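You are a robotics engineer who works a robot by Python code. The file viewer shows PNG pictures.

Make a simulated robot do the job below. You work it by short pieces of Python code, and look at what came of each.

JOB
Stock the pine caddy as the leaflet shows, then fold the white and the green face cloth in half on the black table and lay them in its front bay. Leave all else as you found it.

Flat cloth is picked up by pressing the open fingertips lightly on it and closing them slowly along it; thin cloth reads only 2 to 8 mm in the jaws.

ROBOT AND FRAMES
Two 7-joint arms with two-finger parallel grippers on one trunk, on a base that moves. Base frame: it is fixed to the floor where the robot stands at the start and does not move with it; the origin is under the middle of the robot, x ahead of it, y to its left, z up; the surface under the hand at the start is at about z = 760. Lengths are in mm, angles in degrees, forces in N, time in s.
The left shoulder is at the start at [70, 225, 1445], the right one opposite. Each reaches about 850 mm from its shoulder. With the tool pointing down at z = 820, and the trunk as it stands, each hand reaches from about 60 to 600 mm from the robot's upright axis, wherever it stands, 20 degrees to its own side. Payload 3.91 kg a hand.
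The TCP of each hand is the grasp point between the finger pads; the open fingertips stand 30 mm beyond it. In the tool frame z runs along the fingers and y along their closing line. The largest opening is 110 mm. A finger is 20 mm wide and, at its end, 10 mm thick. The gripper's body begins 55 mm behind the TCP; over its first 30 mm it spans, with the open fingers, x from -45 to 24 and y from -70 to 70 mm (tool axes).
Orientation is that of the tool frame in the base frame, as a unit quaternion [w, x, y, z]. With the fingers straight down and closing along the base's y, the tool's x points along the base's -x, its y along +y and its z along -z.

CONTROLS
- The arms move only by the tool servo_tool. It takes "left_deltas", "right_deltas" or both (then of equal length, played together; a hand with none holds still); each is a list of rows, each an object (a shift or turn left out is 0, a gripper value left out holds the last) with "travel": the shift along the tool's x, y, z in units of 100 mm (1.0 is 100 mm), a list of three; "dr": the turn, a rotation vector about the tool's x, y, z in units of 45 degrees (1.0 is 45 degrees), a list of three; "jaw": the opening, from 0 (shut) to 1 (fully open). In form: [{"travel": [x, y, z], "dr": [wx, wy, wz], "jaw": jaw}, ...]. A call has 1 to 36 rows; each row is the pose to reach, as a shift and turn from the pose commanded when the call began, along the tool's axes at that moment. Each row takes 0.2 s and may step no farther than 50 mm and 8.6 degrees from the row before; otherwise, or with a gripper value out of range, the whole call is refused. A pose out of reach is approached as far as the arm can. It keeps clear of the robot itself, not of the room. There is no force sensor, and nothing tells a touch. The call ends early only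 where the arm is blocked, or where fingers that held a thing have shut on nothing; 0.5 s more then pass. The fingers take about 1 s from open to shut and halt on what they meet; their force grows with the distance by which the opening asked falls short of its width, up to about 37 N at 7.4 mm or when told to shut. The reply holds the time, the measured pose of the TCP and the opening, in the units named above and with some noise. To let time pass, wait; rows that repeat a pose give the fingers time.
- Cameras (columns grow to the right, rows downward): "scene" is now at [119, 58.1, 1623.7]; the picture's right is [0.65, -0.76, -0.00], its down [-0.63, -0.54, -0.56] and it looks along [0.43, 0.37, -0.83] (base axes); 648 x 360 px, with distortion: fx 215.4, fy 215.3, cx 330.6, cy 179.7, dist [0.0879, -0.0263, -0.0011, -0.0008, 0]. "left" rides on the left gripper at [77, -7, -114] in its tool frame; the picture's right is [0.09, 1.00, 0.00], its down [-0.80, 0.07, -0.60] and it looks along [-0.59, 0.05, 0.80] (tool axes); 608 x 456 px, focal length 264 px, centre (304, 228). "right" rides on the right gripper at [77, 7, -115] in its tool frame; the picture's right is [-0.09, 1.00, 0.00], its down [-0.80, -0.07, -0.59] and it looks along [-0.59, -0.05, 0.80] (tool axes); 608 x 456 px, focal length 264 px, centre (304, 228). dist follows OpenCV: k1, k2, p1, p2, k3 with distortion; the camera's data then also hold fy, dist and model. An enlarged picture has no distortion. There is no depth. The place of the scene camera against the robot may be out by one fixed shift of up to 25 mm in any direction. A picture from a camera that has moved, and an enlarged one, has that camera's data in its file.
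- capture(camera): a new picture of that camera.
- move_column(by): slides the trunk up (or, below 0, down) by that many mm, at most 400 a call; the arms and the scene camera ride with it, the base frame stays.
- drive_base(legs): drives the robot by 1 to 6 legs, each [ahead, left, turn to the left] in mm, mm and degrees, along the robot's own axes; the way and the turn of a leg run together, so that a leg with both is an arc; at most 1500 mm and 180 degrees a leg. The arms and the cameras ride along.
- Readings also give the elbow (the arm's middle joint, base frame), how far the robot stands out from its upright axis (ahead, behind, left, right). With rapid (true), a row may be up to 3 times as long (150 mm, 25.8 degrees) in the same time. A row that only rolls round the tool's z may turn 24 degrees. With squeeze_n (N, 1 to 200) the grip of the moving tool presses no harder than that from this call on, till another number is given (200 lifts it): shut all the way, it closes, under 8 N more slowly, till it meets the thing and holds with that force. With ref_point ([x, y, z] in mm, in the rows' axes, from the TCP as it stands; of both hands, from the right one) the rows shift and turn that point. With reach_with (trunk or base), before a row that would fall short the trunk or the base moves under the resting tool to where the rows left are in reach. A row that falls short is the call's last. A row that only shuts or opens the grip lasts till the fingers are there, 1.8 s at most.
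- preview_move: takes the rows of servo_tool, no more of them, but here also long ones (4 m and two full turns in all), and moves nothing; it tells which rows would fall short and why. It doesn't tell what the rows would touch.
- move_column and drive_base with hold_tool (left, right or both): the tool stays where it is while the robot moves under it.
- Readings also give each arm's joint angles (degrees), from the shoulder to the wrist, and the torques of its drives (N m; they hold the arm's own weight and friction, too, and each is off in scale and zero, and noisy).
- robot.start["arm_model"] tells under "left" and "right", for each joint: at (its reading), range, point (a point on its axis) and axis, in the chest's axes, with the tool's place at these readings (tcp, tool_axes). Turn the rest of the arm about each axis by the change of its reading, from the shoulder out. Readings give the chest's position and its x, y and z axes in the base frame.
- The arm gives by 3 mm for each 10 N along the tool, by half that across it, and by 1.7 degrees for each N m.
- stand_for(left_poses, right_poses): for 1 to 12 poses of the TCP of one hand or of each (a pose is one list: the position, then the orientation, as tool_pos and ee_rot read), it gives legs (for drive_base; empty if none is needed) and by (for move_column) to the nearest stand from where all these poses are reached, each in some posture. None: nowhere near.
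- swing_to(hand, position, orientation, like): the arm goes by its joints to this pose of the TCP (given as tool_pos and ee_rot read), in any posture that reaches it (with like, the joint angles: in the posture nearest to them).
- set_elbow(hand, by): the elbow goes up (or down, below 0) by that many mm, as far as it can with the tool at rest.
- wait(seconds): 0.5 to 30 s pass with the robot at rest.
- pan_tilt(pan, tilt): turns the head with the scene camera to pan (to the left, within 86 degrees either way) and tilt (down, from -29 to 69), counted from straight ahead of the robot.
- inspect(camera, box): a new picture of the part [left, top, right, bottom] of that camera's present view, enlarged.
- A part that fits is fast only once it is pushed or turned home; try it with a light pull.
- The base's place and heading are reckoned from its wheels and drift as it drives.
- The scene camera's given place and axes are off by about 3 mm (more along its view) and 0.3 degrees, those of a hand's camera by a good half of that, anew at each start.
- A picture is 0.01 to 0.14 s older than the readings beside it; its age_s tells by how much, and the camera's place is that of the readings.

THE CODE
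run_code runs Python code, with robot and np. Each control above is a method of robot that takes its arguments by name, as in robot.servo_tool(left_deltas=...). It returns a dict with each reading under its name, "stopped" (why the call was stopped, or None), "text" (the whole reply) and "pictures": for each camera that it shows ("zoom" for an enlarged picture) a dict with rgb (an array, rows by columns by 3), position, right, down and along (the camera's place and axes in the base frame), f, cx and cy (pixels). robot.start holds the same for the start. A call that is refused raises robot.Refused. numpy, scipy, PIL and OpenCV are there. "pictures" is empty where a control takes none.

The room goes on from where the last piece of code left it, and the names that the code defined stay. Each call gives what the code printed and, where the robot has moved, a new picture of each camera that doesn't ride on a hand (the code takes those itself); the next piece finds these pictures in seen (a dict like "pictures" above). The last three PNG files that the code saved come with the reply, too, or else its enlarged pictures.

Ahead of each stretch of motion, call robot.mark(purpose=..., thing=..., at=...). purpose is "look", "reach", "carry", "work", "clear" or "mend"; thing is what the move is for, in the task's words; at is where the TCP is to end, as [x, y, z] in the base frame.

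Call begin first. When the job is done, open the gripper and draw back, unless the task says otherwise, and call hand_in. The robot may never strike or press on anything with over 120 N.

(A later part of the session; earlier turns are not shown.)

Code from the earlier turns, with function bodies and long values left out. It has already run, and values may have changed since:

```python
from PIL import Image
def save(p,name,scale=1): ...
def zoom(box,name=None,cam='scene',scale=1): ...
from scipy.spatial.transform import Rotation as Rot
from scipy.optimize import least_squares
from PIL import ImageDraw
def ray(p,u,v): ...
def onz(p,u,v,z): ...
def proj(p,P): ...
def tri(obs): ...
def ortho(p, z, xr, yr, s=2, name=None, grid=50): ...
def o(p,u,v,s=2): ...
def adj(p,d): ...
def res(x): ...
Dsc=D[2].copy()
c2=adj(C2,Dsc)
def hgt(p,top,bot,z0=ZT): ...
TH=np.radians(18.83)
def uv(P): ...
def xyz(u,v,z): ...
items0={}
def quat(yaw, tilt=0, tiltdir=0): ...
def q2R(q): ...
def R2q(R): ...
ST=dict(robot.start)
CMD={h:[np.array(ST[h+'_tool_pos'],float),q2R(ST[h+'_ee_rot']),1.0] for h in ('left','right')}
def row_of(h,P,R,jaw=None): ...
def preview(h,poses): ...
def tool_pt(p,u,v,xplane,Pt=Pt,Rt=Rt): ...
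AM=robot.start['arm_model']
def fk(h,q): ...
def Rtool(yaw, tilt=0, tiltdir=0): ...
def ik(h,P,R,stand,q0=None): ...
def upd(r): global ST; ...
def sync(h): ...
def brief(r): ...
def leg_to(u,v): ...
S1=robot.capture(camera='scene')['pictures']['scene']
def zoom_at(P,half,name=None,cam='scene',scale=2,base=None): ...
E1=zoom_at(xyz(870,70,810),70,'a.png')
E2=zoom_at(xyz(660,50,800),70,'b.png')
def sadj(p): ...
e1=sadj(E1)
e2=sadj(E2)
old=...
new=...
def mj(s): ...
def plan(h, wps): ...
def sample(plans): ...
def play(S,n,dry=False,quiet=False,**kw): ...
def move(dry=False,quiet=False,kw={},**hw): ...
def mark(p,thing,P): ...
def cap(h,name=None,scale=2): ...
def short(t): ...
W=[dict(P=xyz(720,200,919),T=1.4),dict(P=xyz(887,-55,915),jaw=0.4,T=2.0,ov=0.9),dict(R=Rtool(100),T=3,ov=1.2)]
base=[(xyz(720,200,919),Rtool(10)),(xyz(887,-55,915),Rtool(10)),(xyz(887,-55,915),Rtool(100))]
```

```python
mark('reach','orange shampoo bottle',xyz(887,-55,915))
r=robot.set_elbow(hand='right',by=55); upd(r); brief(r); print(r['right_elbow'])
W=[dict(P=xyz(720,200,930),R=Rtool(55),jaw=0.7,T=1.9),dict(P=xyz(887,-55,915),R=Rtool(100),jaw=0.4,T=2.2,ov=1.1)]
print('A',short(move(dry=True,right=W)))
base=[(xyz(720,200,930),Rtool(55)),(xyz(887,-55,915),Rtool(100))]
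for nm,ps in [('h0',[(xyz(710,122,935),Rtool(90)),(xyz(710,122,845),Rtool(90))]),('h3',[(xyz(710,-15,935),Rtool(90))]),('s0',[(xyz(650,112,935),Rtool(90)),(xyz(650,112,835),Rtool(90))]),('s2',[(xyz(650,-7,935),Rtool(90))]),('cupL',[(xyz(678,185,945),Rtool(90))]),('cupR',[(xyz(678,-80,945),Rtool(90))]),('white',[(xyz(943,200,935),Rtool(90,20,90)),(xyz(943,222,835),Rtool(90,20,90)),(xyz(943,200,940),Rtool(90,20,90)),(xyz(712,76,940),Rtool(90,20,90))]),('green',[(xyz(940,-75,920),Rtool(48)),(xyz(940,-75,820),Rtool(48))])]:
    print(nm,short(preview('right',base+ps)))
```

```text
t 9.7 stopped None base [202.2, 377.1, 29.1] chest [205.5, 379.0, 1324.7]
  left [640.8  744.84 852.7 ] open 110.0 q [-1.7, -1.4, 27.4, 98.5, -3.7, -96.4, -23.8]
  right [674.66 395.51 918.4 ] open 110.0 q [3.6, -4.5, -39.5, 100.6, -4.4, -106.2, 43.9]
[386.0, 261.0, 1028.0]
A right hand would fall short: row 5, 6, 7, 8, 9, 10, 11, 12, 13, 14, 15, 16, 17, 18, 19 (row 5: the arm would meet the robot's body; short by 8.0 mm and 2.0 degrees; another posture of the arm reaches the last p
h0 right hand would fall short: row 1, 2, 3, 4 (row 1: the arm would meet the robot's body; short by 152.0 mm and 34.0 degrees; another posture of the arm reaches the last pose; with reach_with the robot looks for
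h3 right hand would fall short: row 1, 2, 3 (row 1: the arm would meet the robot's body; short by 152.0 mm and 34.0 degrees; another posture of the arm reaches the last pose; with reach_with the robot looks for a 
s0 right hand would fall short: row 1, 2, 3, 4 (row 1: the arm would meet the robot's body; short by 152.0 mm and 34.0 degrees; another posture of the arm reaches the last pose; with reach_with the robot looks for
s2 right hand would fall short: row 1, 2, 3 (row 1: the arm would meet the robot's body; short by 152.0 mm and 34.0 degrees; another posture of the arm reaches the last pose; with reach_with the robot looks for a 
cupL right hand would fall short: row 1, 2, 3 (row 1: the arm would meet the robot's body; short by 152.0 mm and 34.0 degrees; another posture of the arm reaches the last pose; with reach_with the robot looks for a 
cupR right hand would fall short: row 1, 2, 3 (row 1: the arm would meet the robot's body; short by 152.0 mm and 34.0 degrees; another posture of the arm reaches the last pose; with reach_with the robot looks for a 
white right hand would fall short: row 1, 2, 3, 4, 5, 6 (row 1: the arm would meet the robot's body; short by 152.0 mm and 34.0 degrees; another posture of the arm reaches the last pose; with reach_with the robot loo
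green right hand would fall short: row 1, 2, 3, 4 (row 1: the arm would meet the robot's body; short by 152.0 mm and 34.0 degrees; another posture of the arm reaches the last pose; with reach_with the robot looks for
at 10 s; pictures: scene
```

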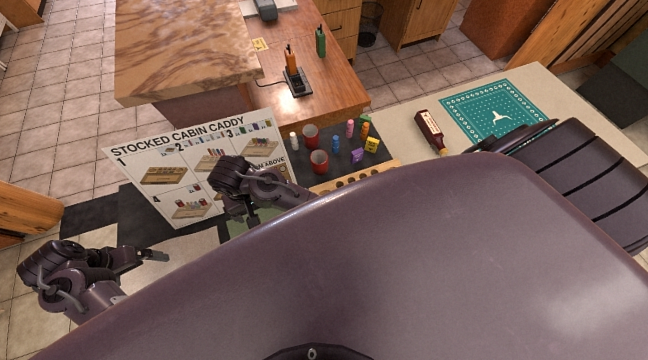

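```python
def chest():
    return np.array(ST['chest position'],float), np.array(ST['chest axes'],float).T
def fkw(h,q):
    C,Rc=chest(); p,R,pp=fk(h,q); return Rc@p+C,Rc@R,[Rc@a+C for a in pp]
def ikw(h,P,R,q0,wt=None):
    rg=np.array(AM[h]['range']); q0=np.array(q0,float); wt=np.ones(7)*0.01 if wt is None else np.array(wt)
    def f(q):
        p,r,_=fkw(h,q); return np.r_[p-P,200*Rot.from_matrix(r@R.T).as_rotvec(),wt*(q-q0)]
    s=least_squares(f,np.clip(q0,rg[:,0]+4,rg[:,1]-4),bounds=(rg[:,0]+3,rg[:,1]-3),max_nfev=60)
    return s.x,np.linalg.norm(s.fun[:6])
qc=np.array(ST['right_joint angles']); print(uv(fkw('right',qc)[0]))
for j2 in (25,35,45):
    q,e=ikw('right',xyz(887,-55,925),Rtool(100),[20,j2,-20,70,10,-85,-80],[.001,.2,.001,.001,.001,.001,.001]); print(j2,q.round(),e,uv(fkw('right',q)[2][3]))
    for s in np.linspace(0,1,7):
        p,R,_=fkw('right',qc+(q-qc)*s); print('   ',uv(p).round(),'tilt',np.degrees(np.arccos(-R[2,2])).round(),'cam',uv(p+R@[77,7,-115]).round())
```

```text
[672.59 393.88 919.84]
25 [  25.   20.    0.   70.   71. -109. -169.] 0.06913182691193537 [ 576.19    2.79 1078.73]
code19:16: RuntimeWarning: invalid value encountered in arccos
  p,R,_=fkw('right',qc+(q-qc)*s); print('   ',uv(p).round(),'tilt',np.degrees(np.arccos(-R[2,2])).round(),'cam',uv(p+R@[77,7,-115]).round())
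    [673. 394. 920.] tilt nan cam [ 595.  387. 1035.]
    [730. 326. 894.] tilt 5.0 cam [ 664.  307. 1014.]
    [781. 251. 881.] tilt 8.0 cam [ 730.  218. 1005.]
    [823. 172. 880.] tilt 9.0 cam [ 788.  125. 1005.]
    [855.  93. 888.] tilt 8.0 cam [ 836.   32. 1011.]
    [876.  17. 904.] tilt 5.0 cam [ 871.  -55. 1023.]
    [887. -55. 925.] tilt nan cam [ 893. -132. 1040.]
35 [  25.   20.    0.   70.   71. -109. -169.] 0.21528765857399043 [ 576.24    2.56 1078.83]
    [673. 394. 920.] tilt nan cam [ 595.  387. 1035.]
    [730. 326. 894.] tilt 5.0 cam [ 663.  307. 1014.]
    [781. 251. 881.] tilt 8.0 cam [ 729.  218. 1005.]
    [823. 172. 880.] tilt 9.0 cam [ 788.  125. 1005.]
    [855.  93. 888.] tilt 8.0 cam [ 836.   32. 1011.]
    [876.  17. 904.] tilt 5.0 cam [ 871.  -55. 1023.]
    [887. -55. 925.] tilt nan cam [ 893. -132. 1040.]
45 [  25.   20.    0.   70.   71. -109. -169.] 0.3618228442763393 [ 576.28    2.33 1078.93]
    [673. 394. 920.] tilt nan cam [ 595.  387. 1035.]
    [730. 326. 894.] tilt 5.0 cam [ 663.  307. 1014.]
    [781. 251. 881.] tilt 8.0 cam [ 729.  218. 1005.]
    [823. 172. 880.] tilt 9.0 cam [ 788.  125. 1005.]
    [855.  93. 888.] tilt 8.0 cam [ 836.   32. 1011.]
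    [876.  17. 904.] tilt 5.0 cam [ 871.  -55. 1023.]
    [887. -55. 925.] tilt nan cam [ 893. -132. 1040.]
at 10 s; pictures: none, as the robot has not moved
```

```python
import re
def sh(t):
    m=re.search(r'short: (row [\d, ]+)\((.*?);',t); return (m.group(1)+m.group(2)) if m else t[:60]
for yaw in (-90,-45,0,45,90):
    base=[(xyz(700,380,915),Rtool(-20)),(xyz(760,150,915),Rtool(-40)),(xyz(887,-55,915),Rtool(-40)),(xyz(887,-55,838),Rtool(-40)),(xyz(887,-55,838),Rtool(yaw)),(xyz(887,-55,925),Rtool(yaw))]
    print('yaw',yaw,sh(preview('right',base)))
    for nm,ps in [('h0',[(xyz(710,122,935),Rtool(yaw)),(xyz(710,122,845),Rtool(yaw))]),('h3',[(xyz(710,-15,935),Rtool(yaw))]),('s0',[(xyz(650,112,925),Rtool(yaw)),(xyz(650,112,835),Rtool(yaw))]),('s2',[(xyz(650,-7,925),Rtool(yaw))]),('cupL',[(xyz(678,185,935),Rtool(yaw))]),('cupR',[(xyz(678,-80,935),Rtool(yaw))])]:
        print('   ',nm,sh(preview('right',base+ps)))
```

```text
yaw -90 every row is in reach
    h0 every row is in reach
    h3 every row is in reach
    s0 every row is in reach
    s2 every row is in reach
    cupL every row is in reach
    cupR every row is in reach
yaw -45 every row is in reach
    h0 every row is in reach
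    h3 every row is in reach
    s0 every row is in reach
    s2 row 7 row 7: the arm would meet the robot's body
    cupL every row is in reach
    cupR row 7 row 7: the arm would meet the robot's body
yaw 0 row 6 row 6: the arm would meet the robot's body
    h0 row 6, 7, 8 row 6: the arm would meet the robot's body
    h3 row 6, 7 row 6: the arm would meet the robot's body
    s0 row 6, 7, 8 row 6: the arm would meet the robot's body
    s2 row 6, 7 row 6: the arm would meet the robot's body
    cupL row 6, 7 row 6: the arm would meet the robot's body
    cupR row 6, 7 row 6: the arm would meet the robot's body
yaw 45 every row is in reach
    h0 row 7 row 7: the arm would meet the robot's body
    h3 row 7 row 7: the arm would meet the robot's body
    s0 row 7 row 7: the arm would meet the robot's body
    s2 row 7 row 7: the arm would meet the robot's body
    cupL row 7 row 7: the arm would meet the robot's body
    cupR row 7 row 7: the arm would meet the robot's body
yaw 90 every row is in reach
    h0 row 7 row 7: the arm would meet the robot's body
    h3 row 7 row 7: the arm would meet the robot's body
    s0 row 7 row 7: the arm would meet the robot's body
    s2 row 7 row 7: the arm would meet the robot's body
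    cupL row 7 row 7: the arm would meet the robot's body
    cupR row 7 row 7: the arm would meet the robot's body
at 10 s; pictures: scene
```

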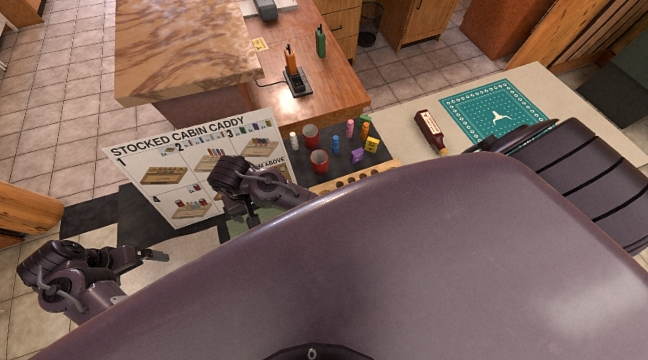

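```python
F1=zoom([170,160,450,260],'a.png','right',2)
F2=zoom([160,150,440,250],'b.png','left',2)
FST=dict(ST)
for yaw,tilt in [(-90,33),(-115,33),(-125,33)]:
    Rw=Rtool(yaw,tilt,yaw+180)
    base=[(xyz(700,330,925),Rtool(-30)),(xyz(780,150,935),Rtool(-70)),(xyz(925,165,920),Rw),(xyz(944,222,842),Rw),(xyz(930,180,945),Rw),(xyz(712,76,930),Rw),(xyz(712,76,849),Rw),(xyz(700,50,930),Rw),(xyz(925,-3,920),Rtool(-90))]
    print(yaw,tilt,sh(preview('right',base)))
```

```text
-90 33 row 6, 7, 8, 9 row 6: the arm would meet the robot's body
-115 33 row 3, 4, 5, 6, 7, 8 row 3: the arm would meet the robot's body
-125 33 row 3, 4, 5, 6, 7, 8 row 3: the arm would meet the robot's body
at 10 s; pictures: scene, a.png, b.png
```

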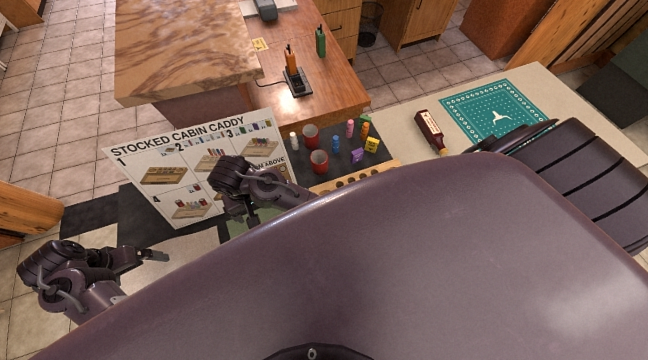

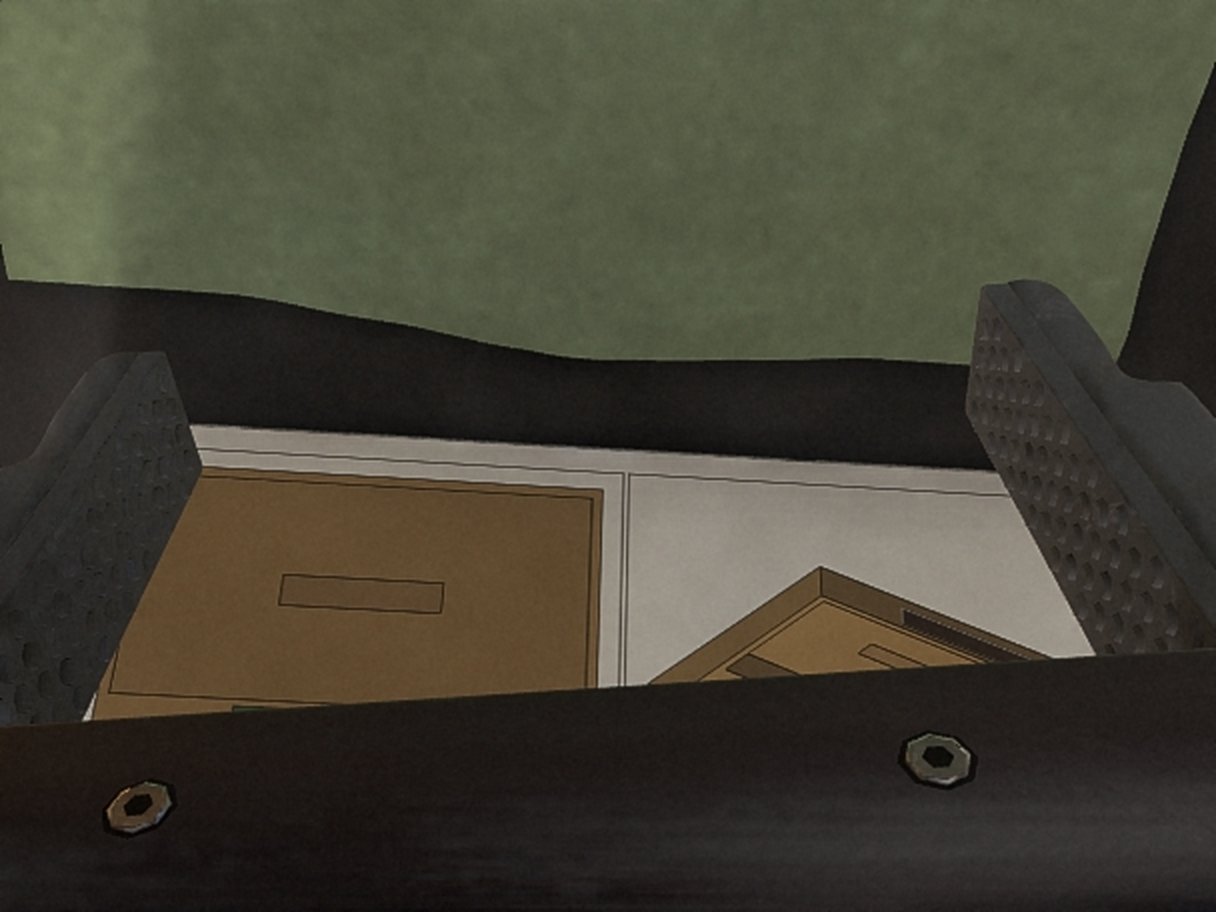

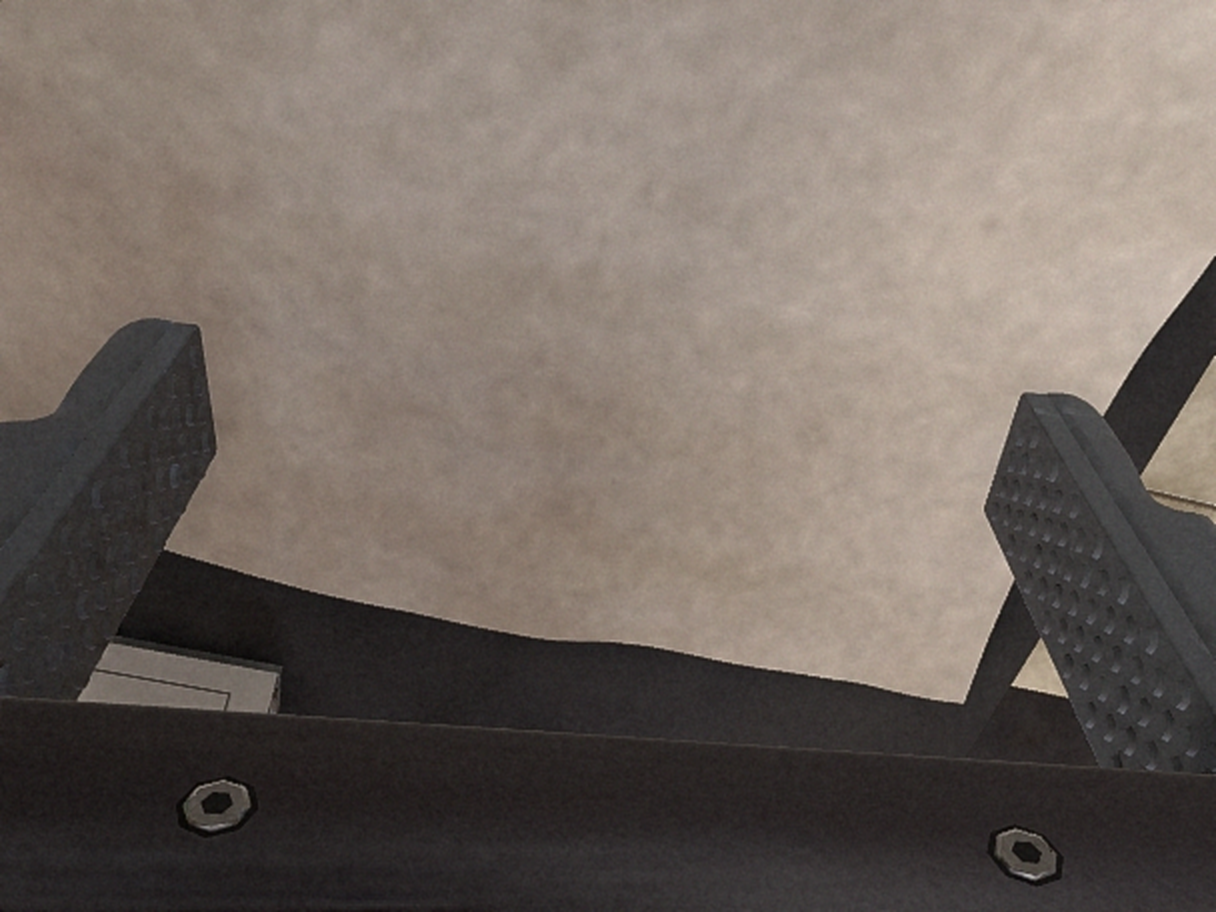

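```python
CAMD={}
for h,p,cs in [('right',F1,[(164,352),(202,465),(981,286),(966,410)]),('left',F2,[(199,326),(216,449),(1023,393),(985,512)])]:
    Pt=np.array(FST[h+'_tool_pos']); Rt=q2R(FST[h+'_ee_rot'])
    def f(x):
        q=dict(p); q['position']=p['position']+Rt@x[:3]; w=x[3]; zt=x[4]
        M=np.array([[w,-55,zt],[-w,-55,zt],[w,55,zt],[-w,55,zt]])
        return np.r_[(proj(q,M@Rt.T+Pt)-np.array(cs)/2).ravel(),x[:3]/1.5,(zt-30)/1]
    s=least_squares(f,[0,0,0,9,30]); print(h,s.x,s.fun.round(1),Rt.T@(p['position']-Pt)); CAMD[h]=s.x[:3]
for tilt in (28,33):
  Rw=Rtool(-90,tilt,90)
  base=[(xyz(700,330,925),Rtool(-30)),(xyz(780,150,935),Rtool(-70)),(xyz(925,165,920),Rw),(xyz(944,222,842),Rw),(xyz(930,180,945),Rw)]
  for yaw in (-180,-150,-120,-90,-70,-50,-20):
    R2=Rtool(yaw,tilt,yaw+180)
    print(tilt,yaw,sh(preview('right',base+[(xyz(712,76,925),R2),(xyz(712,76,849),R2),(xyz(712,76,920),R2),(xyz(925,-3,920),Rtool(-90))])))
```

```text
right [-0.57  1.9   2.59  9.33 28.85] [ 0.1  0.1  0.6  0.6 -0.  -0.1 -0.3 -0.8 -0.4  1.3  1.7 -1.2] [  77.7     6.49 -114.12]
left [ 0.16  3.72  3.02  9.44 28.66] [ 0.1  0.1  0.5  1.2 -0.  -0.1 -0.1 -1.4  0.1  2.5  2.  -1.3] [  76.5    -8.61 -114.  ]
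28 -180 row 6, 7, 8, 9 row 6: joint 6 at its end (1 is at the shoulder)
28 -150 row 6, 7, 8, 9 row 6: the arm would meet the robot's body
28 -120 row 7, 8 row 7: the arm would meet the robot's body
28 -90 row 6, 7, 8 row 6: the arm would meet the robot's body
28 -70 row 6, 7, 8, 9 row 6: the arm would meet the robot's body
28 -50 row 6, 7, 8, 9 row 6: the arm would meet the robot's body
28 -20 row 6, 7, 8, 9 row 6: the arm would meet the robot's body
33 -180 row 6, 7, 8, 9 row 6: joint 6 at its end (1 is at the shoulder)
33 -150 row 6, 7, 8, 9 row 6: the arm would meet the robot's body
33 -120 row 6, 7, 8 row 6: the arm would meet the robot's body
33 -90 row 6, 7, 8, 9 row 6: the arm would meet the robot's body
33 -70 row 6, 7, 8, 9 row 6: the arm would meet the robot's body
33 -50 row 6, 7, 8, 9 row 6: the arm would meet the robot's body
33 -20 row 6, 7, 8, 9 row 6: the arm would meet the robot's body
at 10 s; pictures: scene
```

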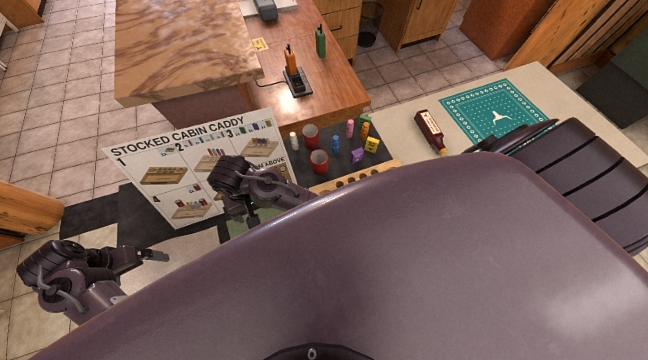

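```python
for tilt in (18,22,25):
  for y0 in (-90,-105):
    Rw=Rtool(y0,tilt,y0+180)
    base=[(xyz(700,330,925),Rtool(-30)),(xyz(780,150,935),Rtool(-70)),(xyz(930,175,905),Rw),(xyz(944,222,842),Rw),(xyz(930,190,935),Rw)]
    for yaw in (-145,-130,-115,-100):
        R2=Rtool(yaw,tilt,yaw+180)
        print(tilt,y0,yaw,sh(preview('right',base+[(xyz(712,76,905),R2),(xyz(712,76,849),R2),(xyz(712,76,905),R2),(xyz(925,-3,920),Rtool(-90))])))
```

```text
18 -90 -145 row 7, 8 row 7: the arm would meet the robot's body
18 -90 -130 row 7, 8 row 7: the arm would meet the robot's body
18 -90 -115 row 7 row 7: the arm would meet the robot's body
18 -90 -100 every row is in reach
18 -105 -145 row 4, 6, 7, 8, 9 row 4: the arm would meet the robot's body
18 -105 -130 row 4, 6, 7, 8, 9 row 4: the arm would meet the robot's body
18 -105 -115 row 4, 6, 7, 8, 9 row 4: the arm would meet the robot's body
18 -105 -100 row 4, 6, 7, 8, 9 row 4: the arm would meet the robot's body
22 -90 -145 row 6, 7, 8 row 6: the arm would meet the robot's body
22 -90 -130 row 7, 8 row 7: the arm would meet the robot's body
22 -90 -115 row 7 row 7: the arm would meet the robot's body
22 -90 -100 every row is in reach
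22 -105 -145 row 4, 5, 6, 7, 8 row 4: the arm would meet the robot's body
22 -105 -130 row 4, 5, 7, 8 row 4: the arm would meet the robot's body
22 -105 -115 row 4, 5, 7 row 4: the arm would meet the robot's body
22 -105 -100 row 4, 5 row 4: the arm would meet the robot's body
25 -90 -145 row 6, 7, 8, 9 row 6: the arm would meet the robot's body
25 -90 -130 row 6, 7, 8 row 6: the arm would meet the robot's body
25 -90 -115 row 7, 8 row 7: the arm would meet the robot's body
25 -90 -100 every row is in reach
25 -105 -145 row 4, 5, 6, 7, 8, 9 row 4: the arm would meet the robot's body
25 -105 -130 row 4, 5, 6, 7, 8 row 4: the arm would meet the robot's body
25 -105 -115 row 4, 5, 7 row 4: the arm would meet the robot's body
25 -105 -100 row 4, 5 row 4: the arm would meet the robot's body
at 10 s; pictures: scene
```

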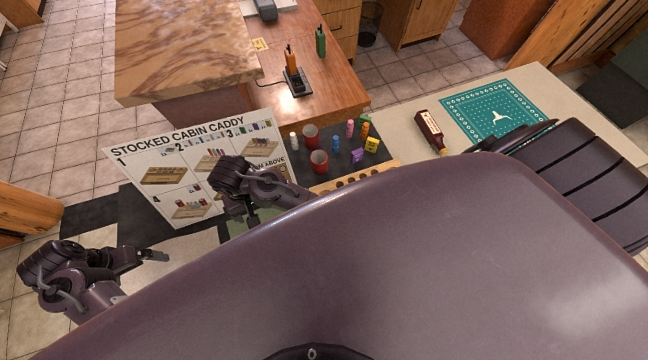

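```python
def hc(h,p):
    q=dict(p); q['position']=p['position']+q2R(ST[h+'_ee_rot'])@CAMD[h]; return q
def go(purpose,thing,kw={},**hw):
    S,n=sample({h:plan(h,w) for h,w in hw.items()})
    t=play(S,n,dry=True)
    if 'short' in t: print('NOT RUN',t[:400]); return None
    h='right' if 'right' in S else 'left'
    mark(purpose,thing,S[h][-1][0]); return play(S,n,**kw)
def ring(p,im,C,rad,s,col=(0,255,0),n=48):
    d=ImageDraw.Draw(im); a=np.linspace(0,2*np.pi,n); P=C+np.stack([rad*np.cos(a),rad*np.sin(a),0*a],-1)
    q=proj(p,P)*s
    for x,y in q: d.ellipse([x-1,y-1,x+1,y+1],fill=col)
W=[dict(P=xyz(770,160,925),R=Rtool(-55),jaw=0.65,T=2.0),dict(P=xyz(924,-3,912),R=Rtool(-90),jaw=0.42,T=1.7,ov=1.1)]
r=go('reach','pink body lotion bottle',right=W)
if r: H1=hc('right',cap('right','a.png'))
```

```text
right t 15.1 rows 22 at [923.31  -4.34 911.8 ] err [-0.69 -1.34 -0.2 ] rot [0.12 0.23 0.13] open 47.1 q [  25.   10.   12.   73.   23. -100.   62.] chest z 1324.7
at 15 s; pictures: scene, a.png
```

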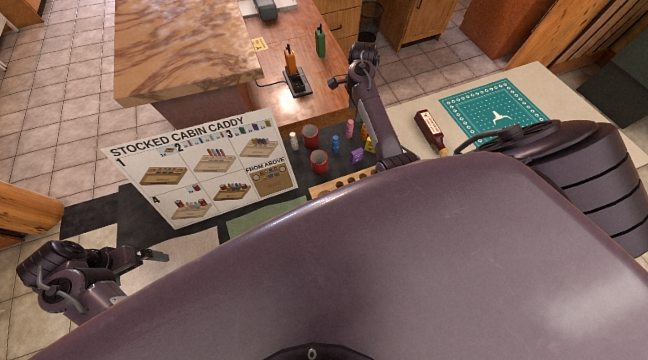

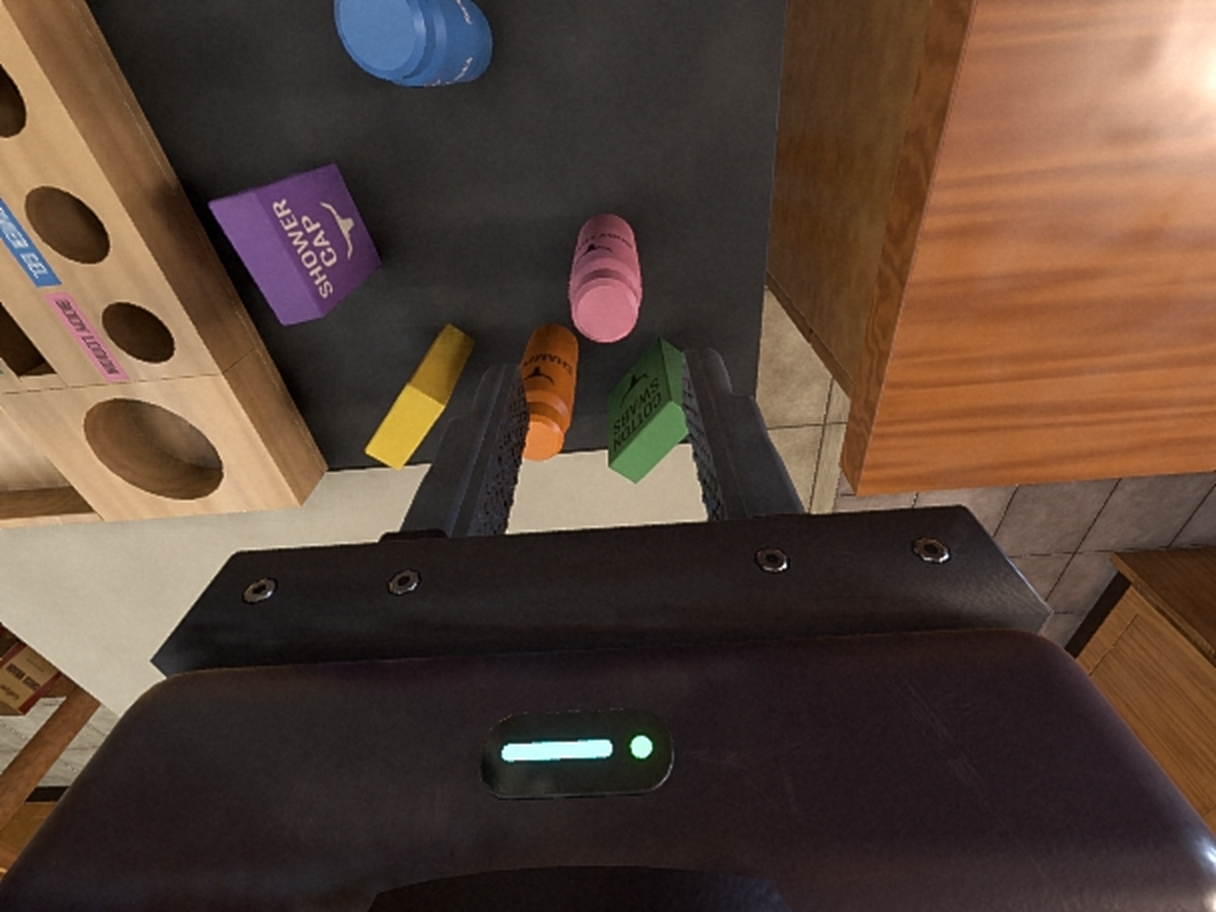

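```python
from scipy.ndimage import map_coordinates, gaussian_filter
def hz(P,half,h='right',name=None,scale=2):
    b=hc(h,cap(h)); z=zoom_at(P,half,name,h,scale,base=b); return hc(h,z)
def fitcircle(p,C,rad,search=4,arc=(0,360),fixr=False,name=None,n=72,rs=2.0):
    # best horizontal circle at the height of C; arc in table-frame degrees
    img=gaussian_filter(p['rgb'].astype(float),(1,1,0)); a=np.radians(np.linspace(arc[0],arc[1],n,endpoint=False))+TH
    N=np.stack([np.cos(a),np.sin(a),0*a],-1)
    def samp(P):
        q=proj(p,P); return np.stack([map_coordinates(img[...,k],[q[...,1]-0.5,q[...,0]-0.5],order=1,mode='nearest') for k in range(3)],-1)
    px=np.linalg.norm(C-p['position'])/p['f']; e=max(0.25,1.2*px)
    def score(c,r):
        g=np.linalg.norm(samp(c[:,None]+N*(r[:,None,None]+e))-samp(c[:,None]+N*(r[:,None,None]-e)),axis=-1); return np.sqrt(g).mean(1)
    C=np.array(C,float); r0=rad
    for sr,rr,st in ((search,rs,max(0.4,search/10)),(0.6,0.5,0.1)):
        g=np.arange(-sr,sr+1e-6,st); gr=np.array([0.]) if fixr else np.arange(-rr,rr+1e-6,max(st,0.2))
        A,B,Rr=[x.ravel() for x in np.meshgrid(g,g,gr)]; cs=C+np.stack([A,B,0*A],-1); s=score(cs,r0+Rr); i=s.argmax(); C=cs[i]; r0=r0+Rr[i]
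    if name:
        im=Image.fromarray(p['rgb'].astype(np.uint8)); im=im.resize((im.width*2,im.height*2),Image.LANCZOS); ring(p,im,C,r0,2); im.save(name)
    return C,r0,s[i]
zoom_at(xyz(800,380,820),55,'a.png')
P1=hz(xyz(924,-3,815),60)
C,rr,s=fitcircle(P1,onz(H1,606/2,309/2,852),10.5,3,name='b.png'); print('pink top',uv(C),rr)
P2=hz(xyz(710,0,801),110,name='c.png')
for a in [(67,225),(139,332),(154,448)]:
    C,rr,s=fitcircle(P2,onz(H1,a[0]/2,a[1]/2,801.5),15 if a[1]<400 else 33,4); print(uv(C),rr,s)
```

```text
pink top [924.48   5.9  852.  ] 11.2
[712.69  39.36 801.5 ] 14.5 12.837706954432058
[713.15  -6.02 801.5 ] 14.5 13.115820499833823
[681.19 -69.54 801.5 ] 32.7 8.873916421938778
at 15 s; pictures: a.png, b.png, c.png
```

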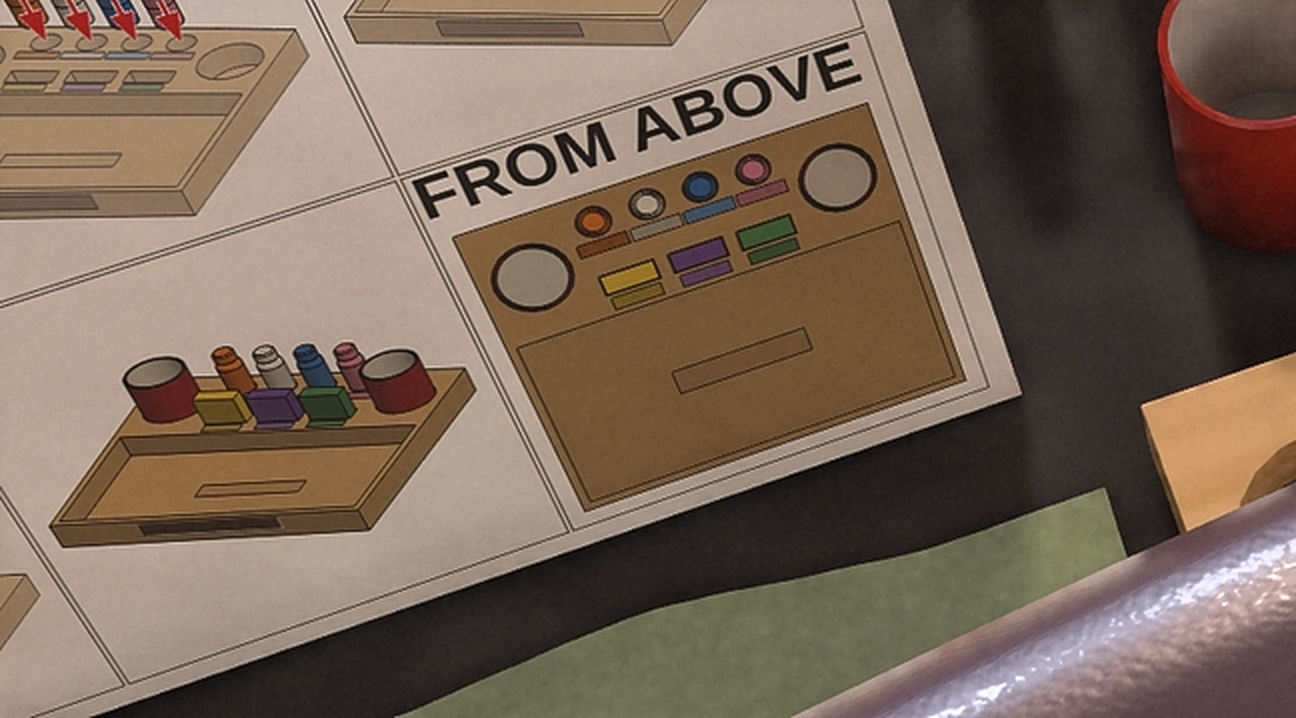

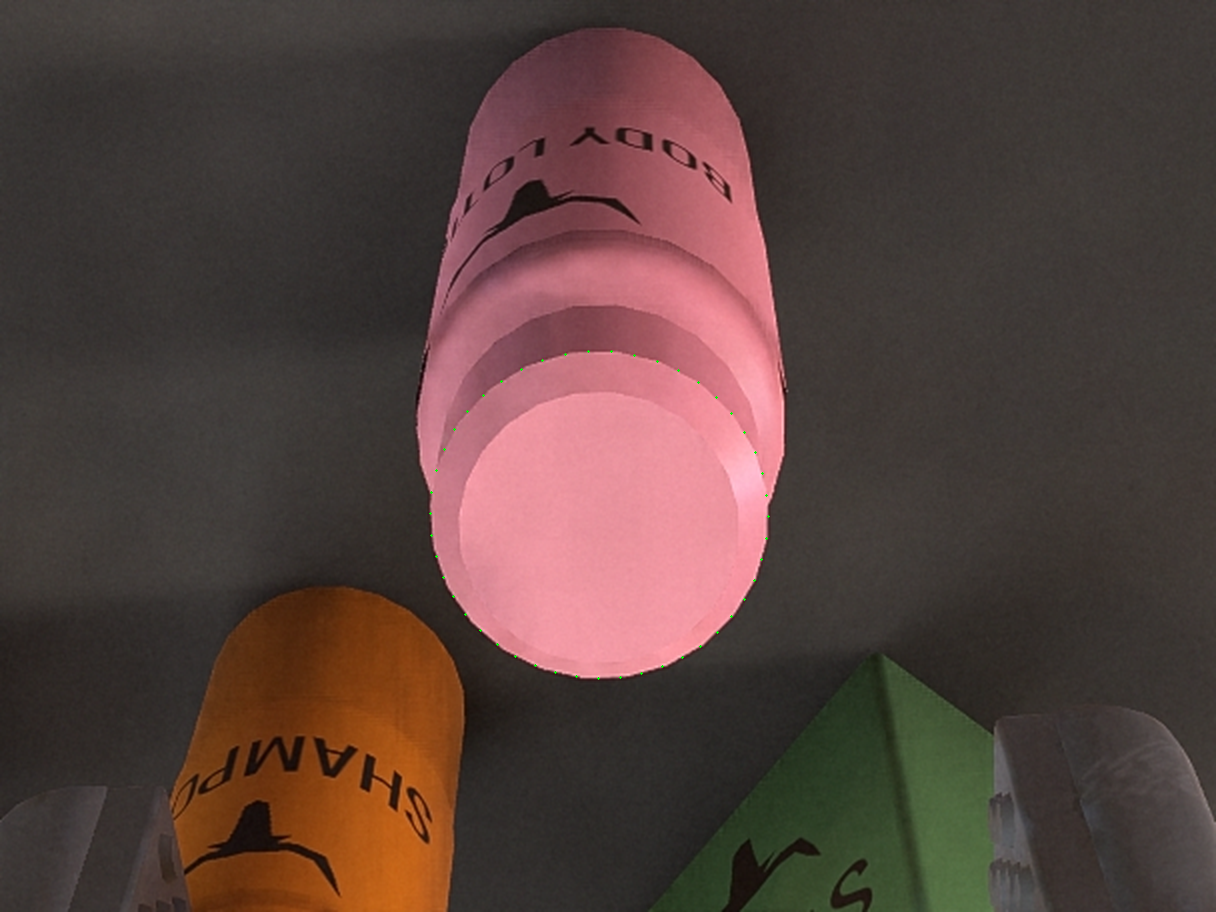

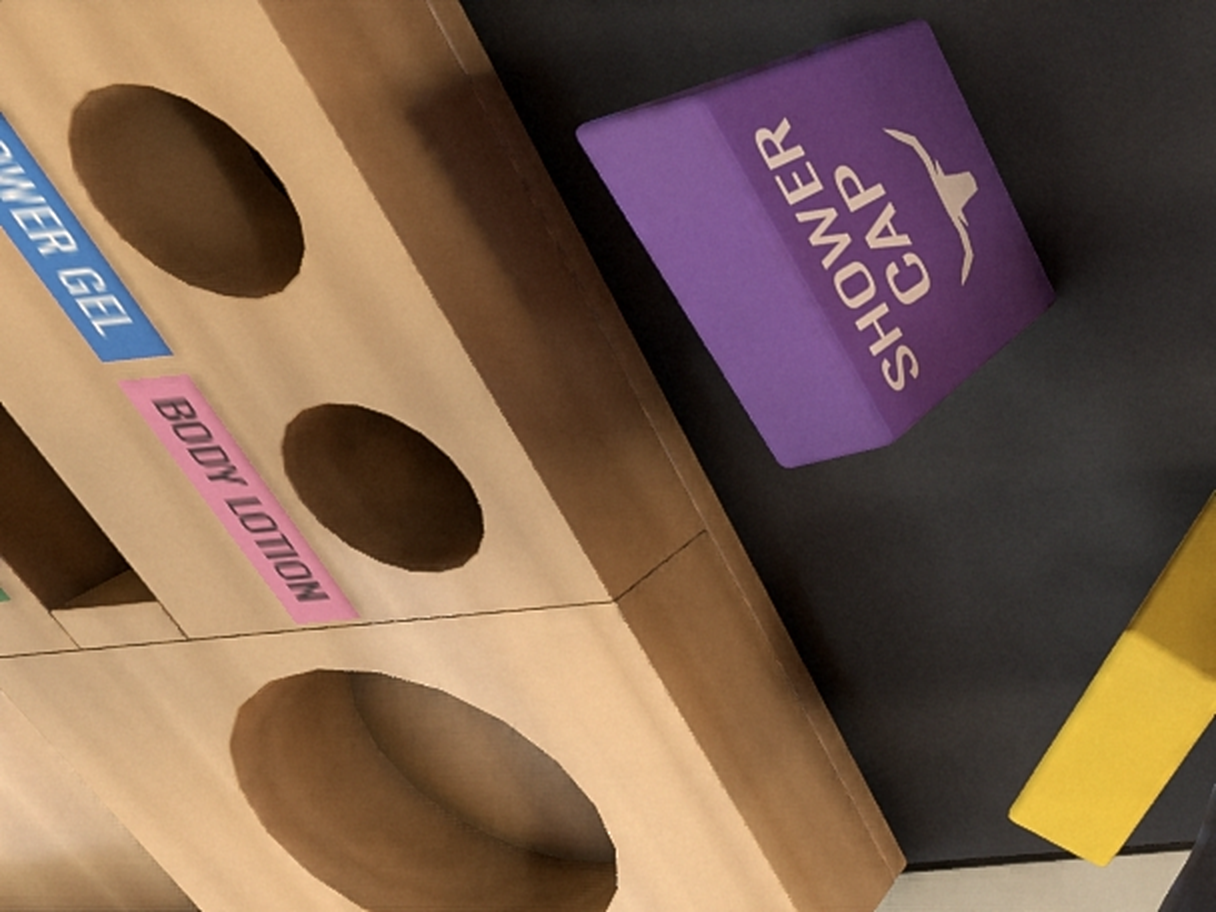

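```python
print('bottom near edge',uv(onz(P1,603/2,27/2,766)),'top centre',uv(onz(P1,598/2,528/2,852)))
def grip(h,n,jaw=0.0,hold=0):
    P,R,_=CMD[h]
    r=robot.servo_tool(**{h+'_deltas':[{'jaw':float(jaw)}]*(1+hold)},squeeze_n=n); upd(r); CMD[h][2]=jaw
    print('grip',h,'t',r['time_s'],r[h+'_opening'],uv(r[h+'_tool_pos']),r['stopped']); return r
r=go('reach','pink body lotion bottle',right=[dict(P=xyz(924.8,5.6,890),T=0.6),dict(P=xyz(924.8,5.6,838),T=0.9,ov=0.4)])
G0=hc('right',cap('right','a.png'))
grip('right',10)
G1=hz(np.array(ST['right_tool_pos'])+[0,0,-25],110,name='b.png')
```

```text
bottom near edge [925.23  18.45 766.  ] top centre [924.36   5.39 852.  ]
right t 16.6 rows 6 at [924.2    4.76 838.1 ] err [-0.6  -0.84  0.1 ] rot [0.05 0.32 0.13] open 47.1 q [ 26.   6.  15.  61.  22. -88.  62.] chest z 1324.7
grip right t 18.8 26.0 [924.23   4.85 838.5 ] None
at 19 s; pictures: scene, a.png, b.png
```

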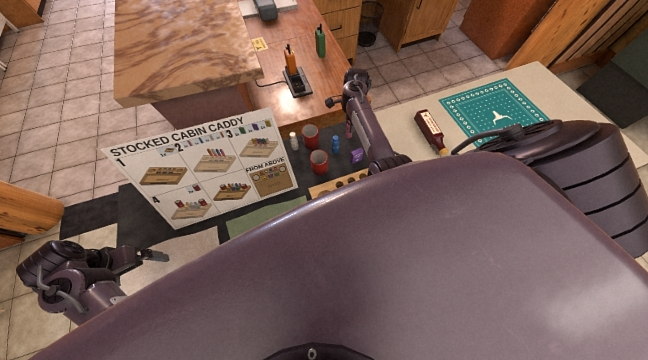

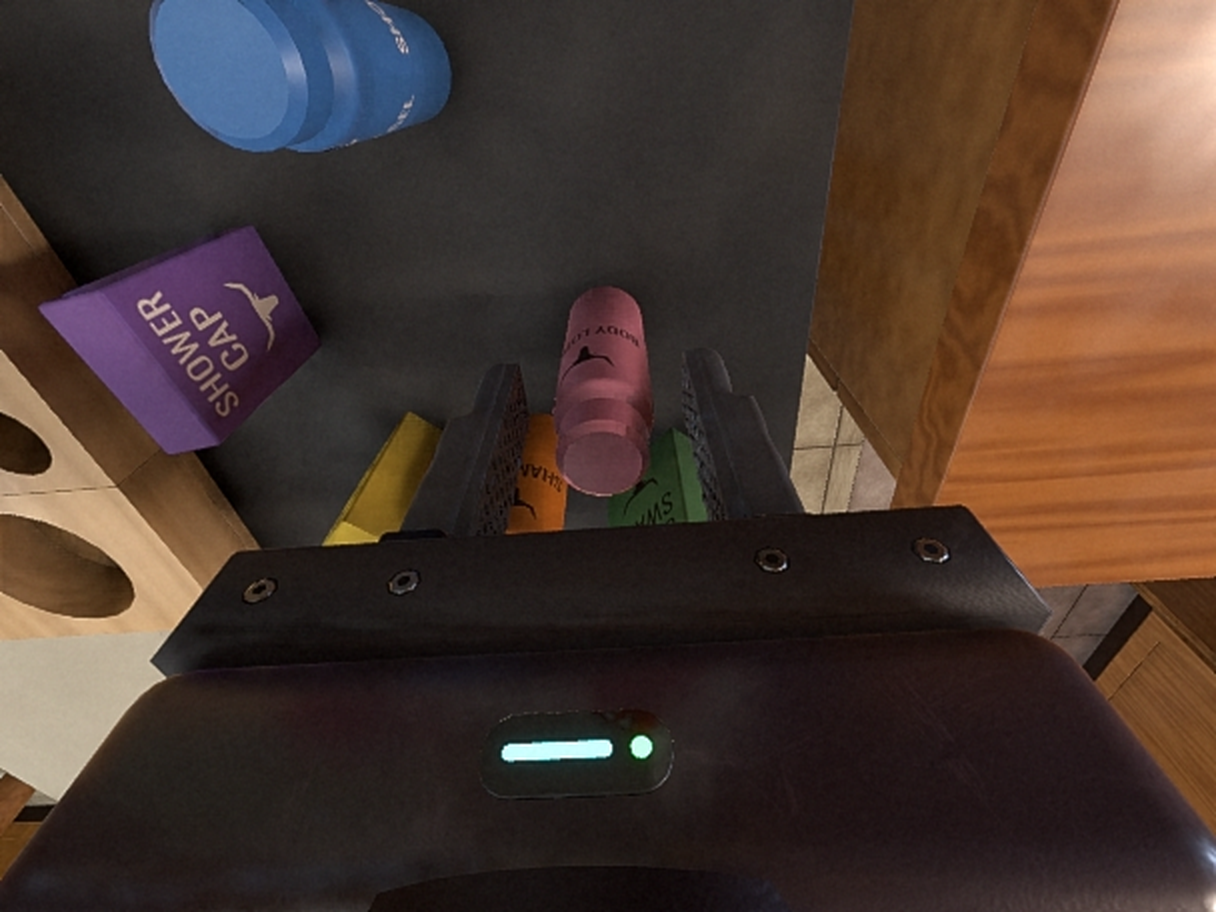

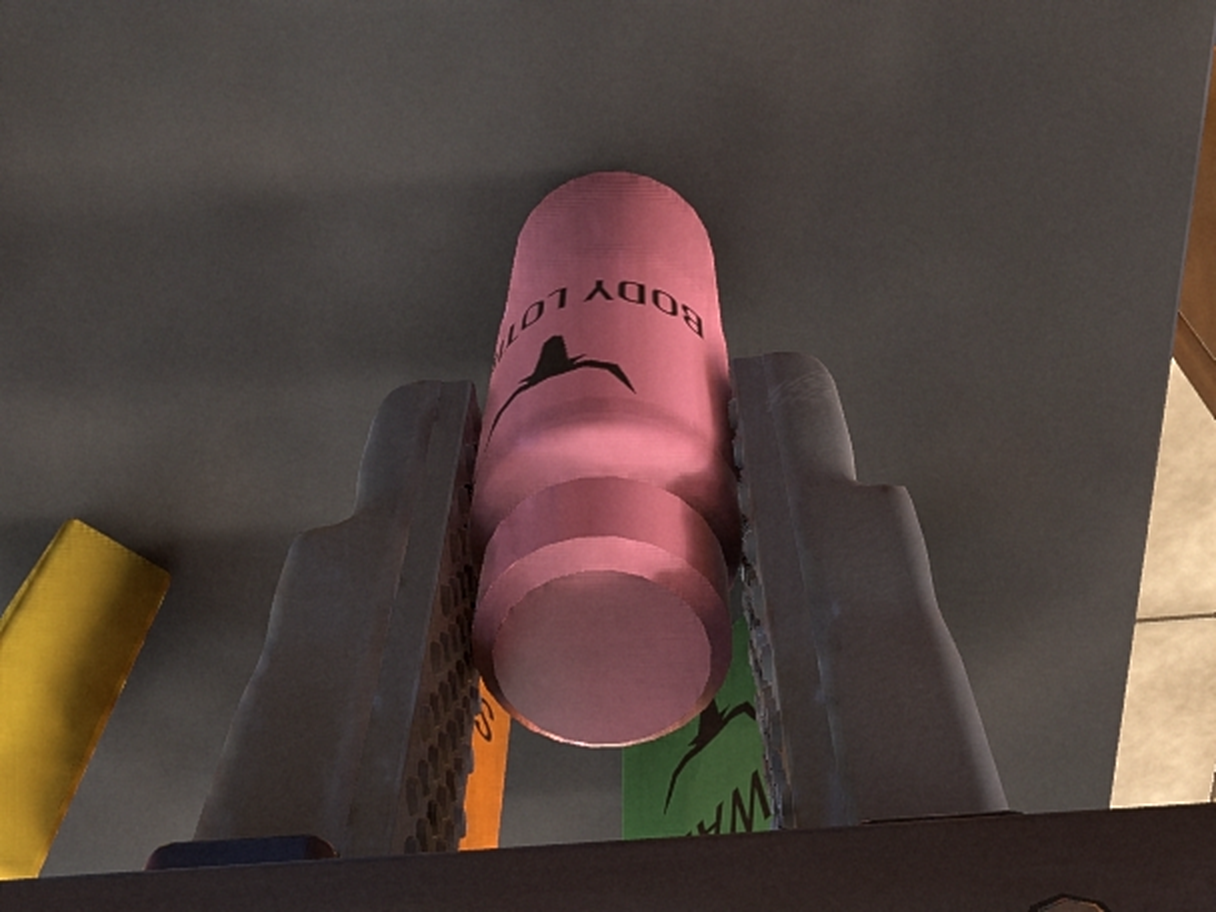

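```python
X,e=tri([o(P1,598,528),o(G1,602,657)]); print('cap top',uv(X),e)
X,e=tri([o(P1,603,27),o(G1,612,171)]); print('bottom edge',uv(X),e)
def tool(h): return np.array(ST[h+'_tool_pos'],float),q2R(ST[h+'_ee_rot'])
def inhand(p,rad,zb,guess,h='right',name=None,fixr=True):
    # bottom rim of the held round thing, zb under the TCP: centre from the near arc
    Pt,Rt=tool(h); az=np.degrees(np.arctan2(uv(Rt[:,0])[1],uv(Rt[:,0])[0]))
    C,rr,s=fitcircle(p,Pt+guess+[0,0,-zb],rad,3,arc=(az-75,az+75),fixr=fixr,name=name); return C,rr
C,rr=inhand(G1,13,72.5,np.zeros(3),fixr=False); print('bottom centre',uv(C),rr,uv(C-tool('right')[0]))
r=go('carry','pink body lotion bottle',right=[dict(P=xyz(924,3,922),T=0.9),dict(P=xyz(713.5,-6,922),T=1.5,ov=0.4),dict(P=xyz(713.5,-6,888),T=0.7,ov=0.35)])
H2=hc('right',cap('right','a.png'))
G2=hz(xyz(713,10,805),85,name='b.png')
```

```text
cap top [924.09   3.57 847.24] [0.058271138711585714, 0.058271138711603845]
bottom edge [925.1  17.  759. ] [0.054738971056652486, 0.054738971056477535]
bottom centre [924.49   5.93 766.  ] 13.299999999999999 [  0.26   1.07 -72.5 ]
right t 21.7 rows 12 at [712.65  -7.1  888.2 ] err [-0.85 -1.1   0.2 ] rot [-0.16  0.03  0.13] open 26.0 q [ -15.    1.   17.  115.   26. -102.   58.] chest z 1325.0
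at 22 s; pictures: scene, a.png, b.png
```

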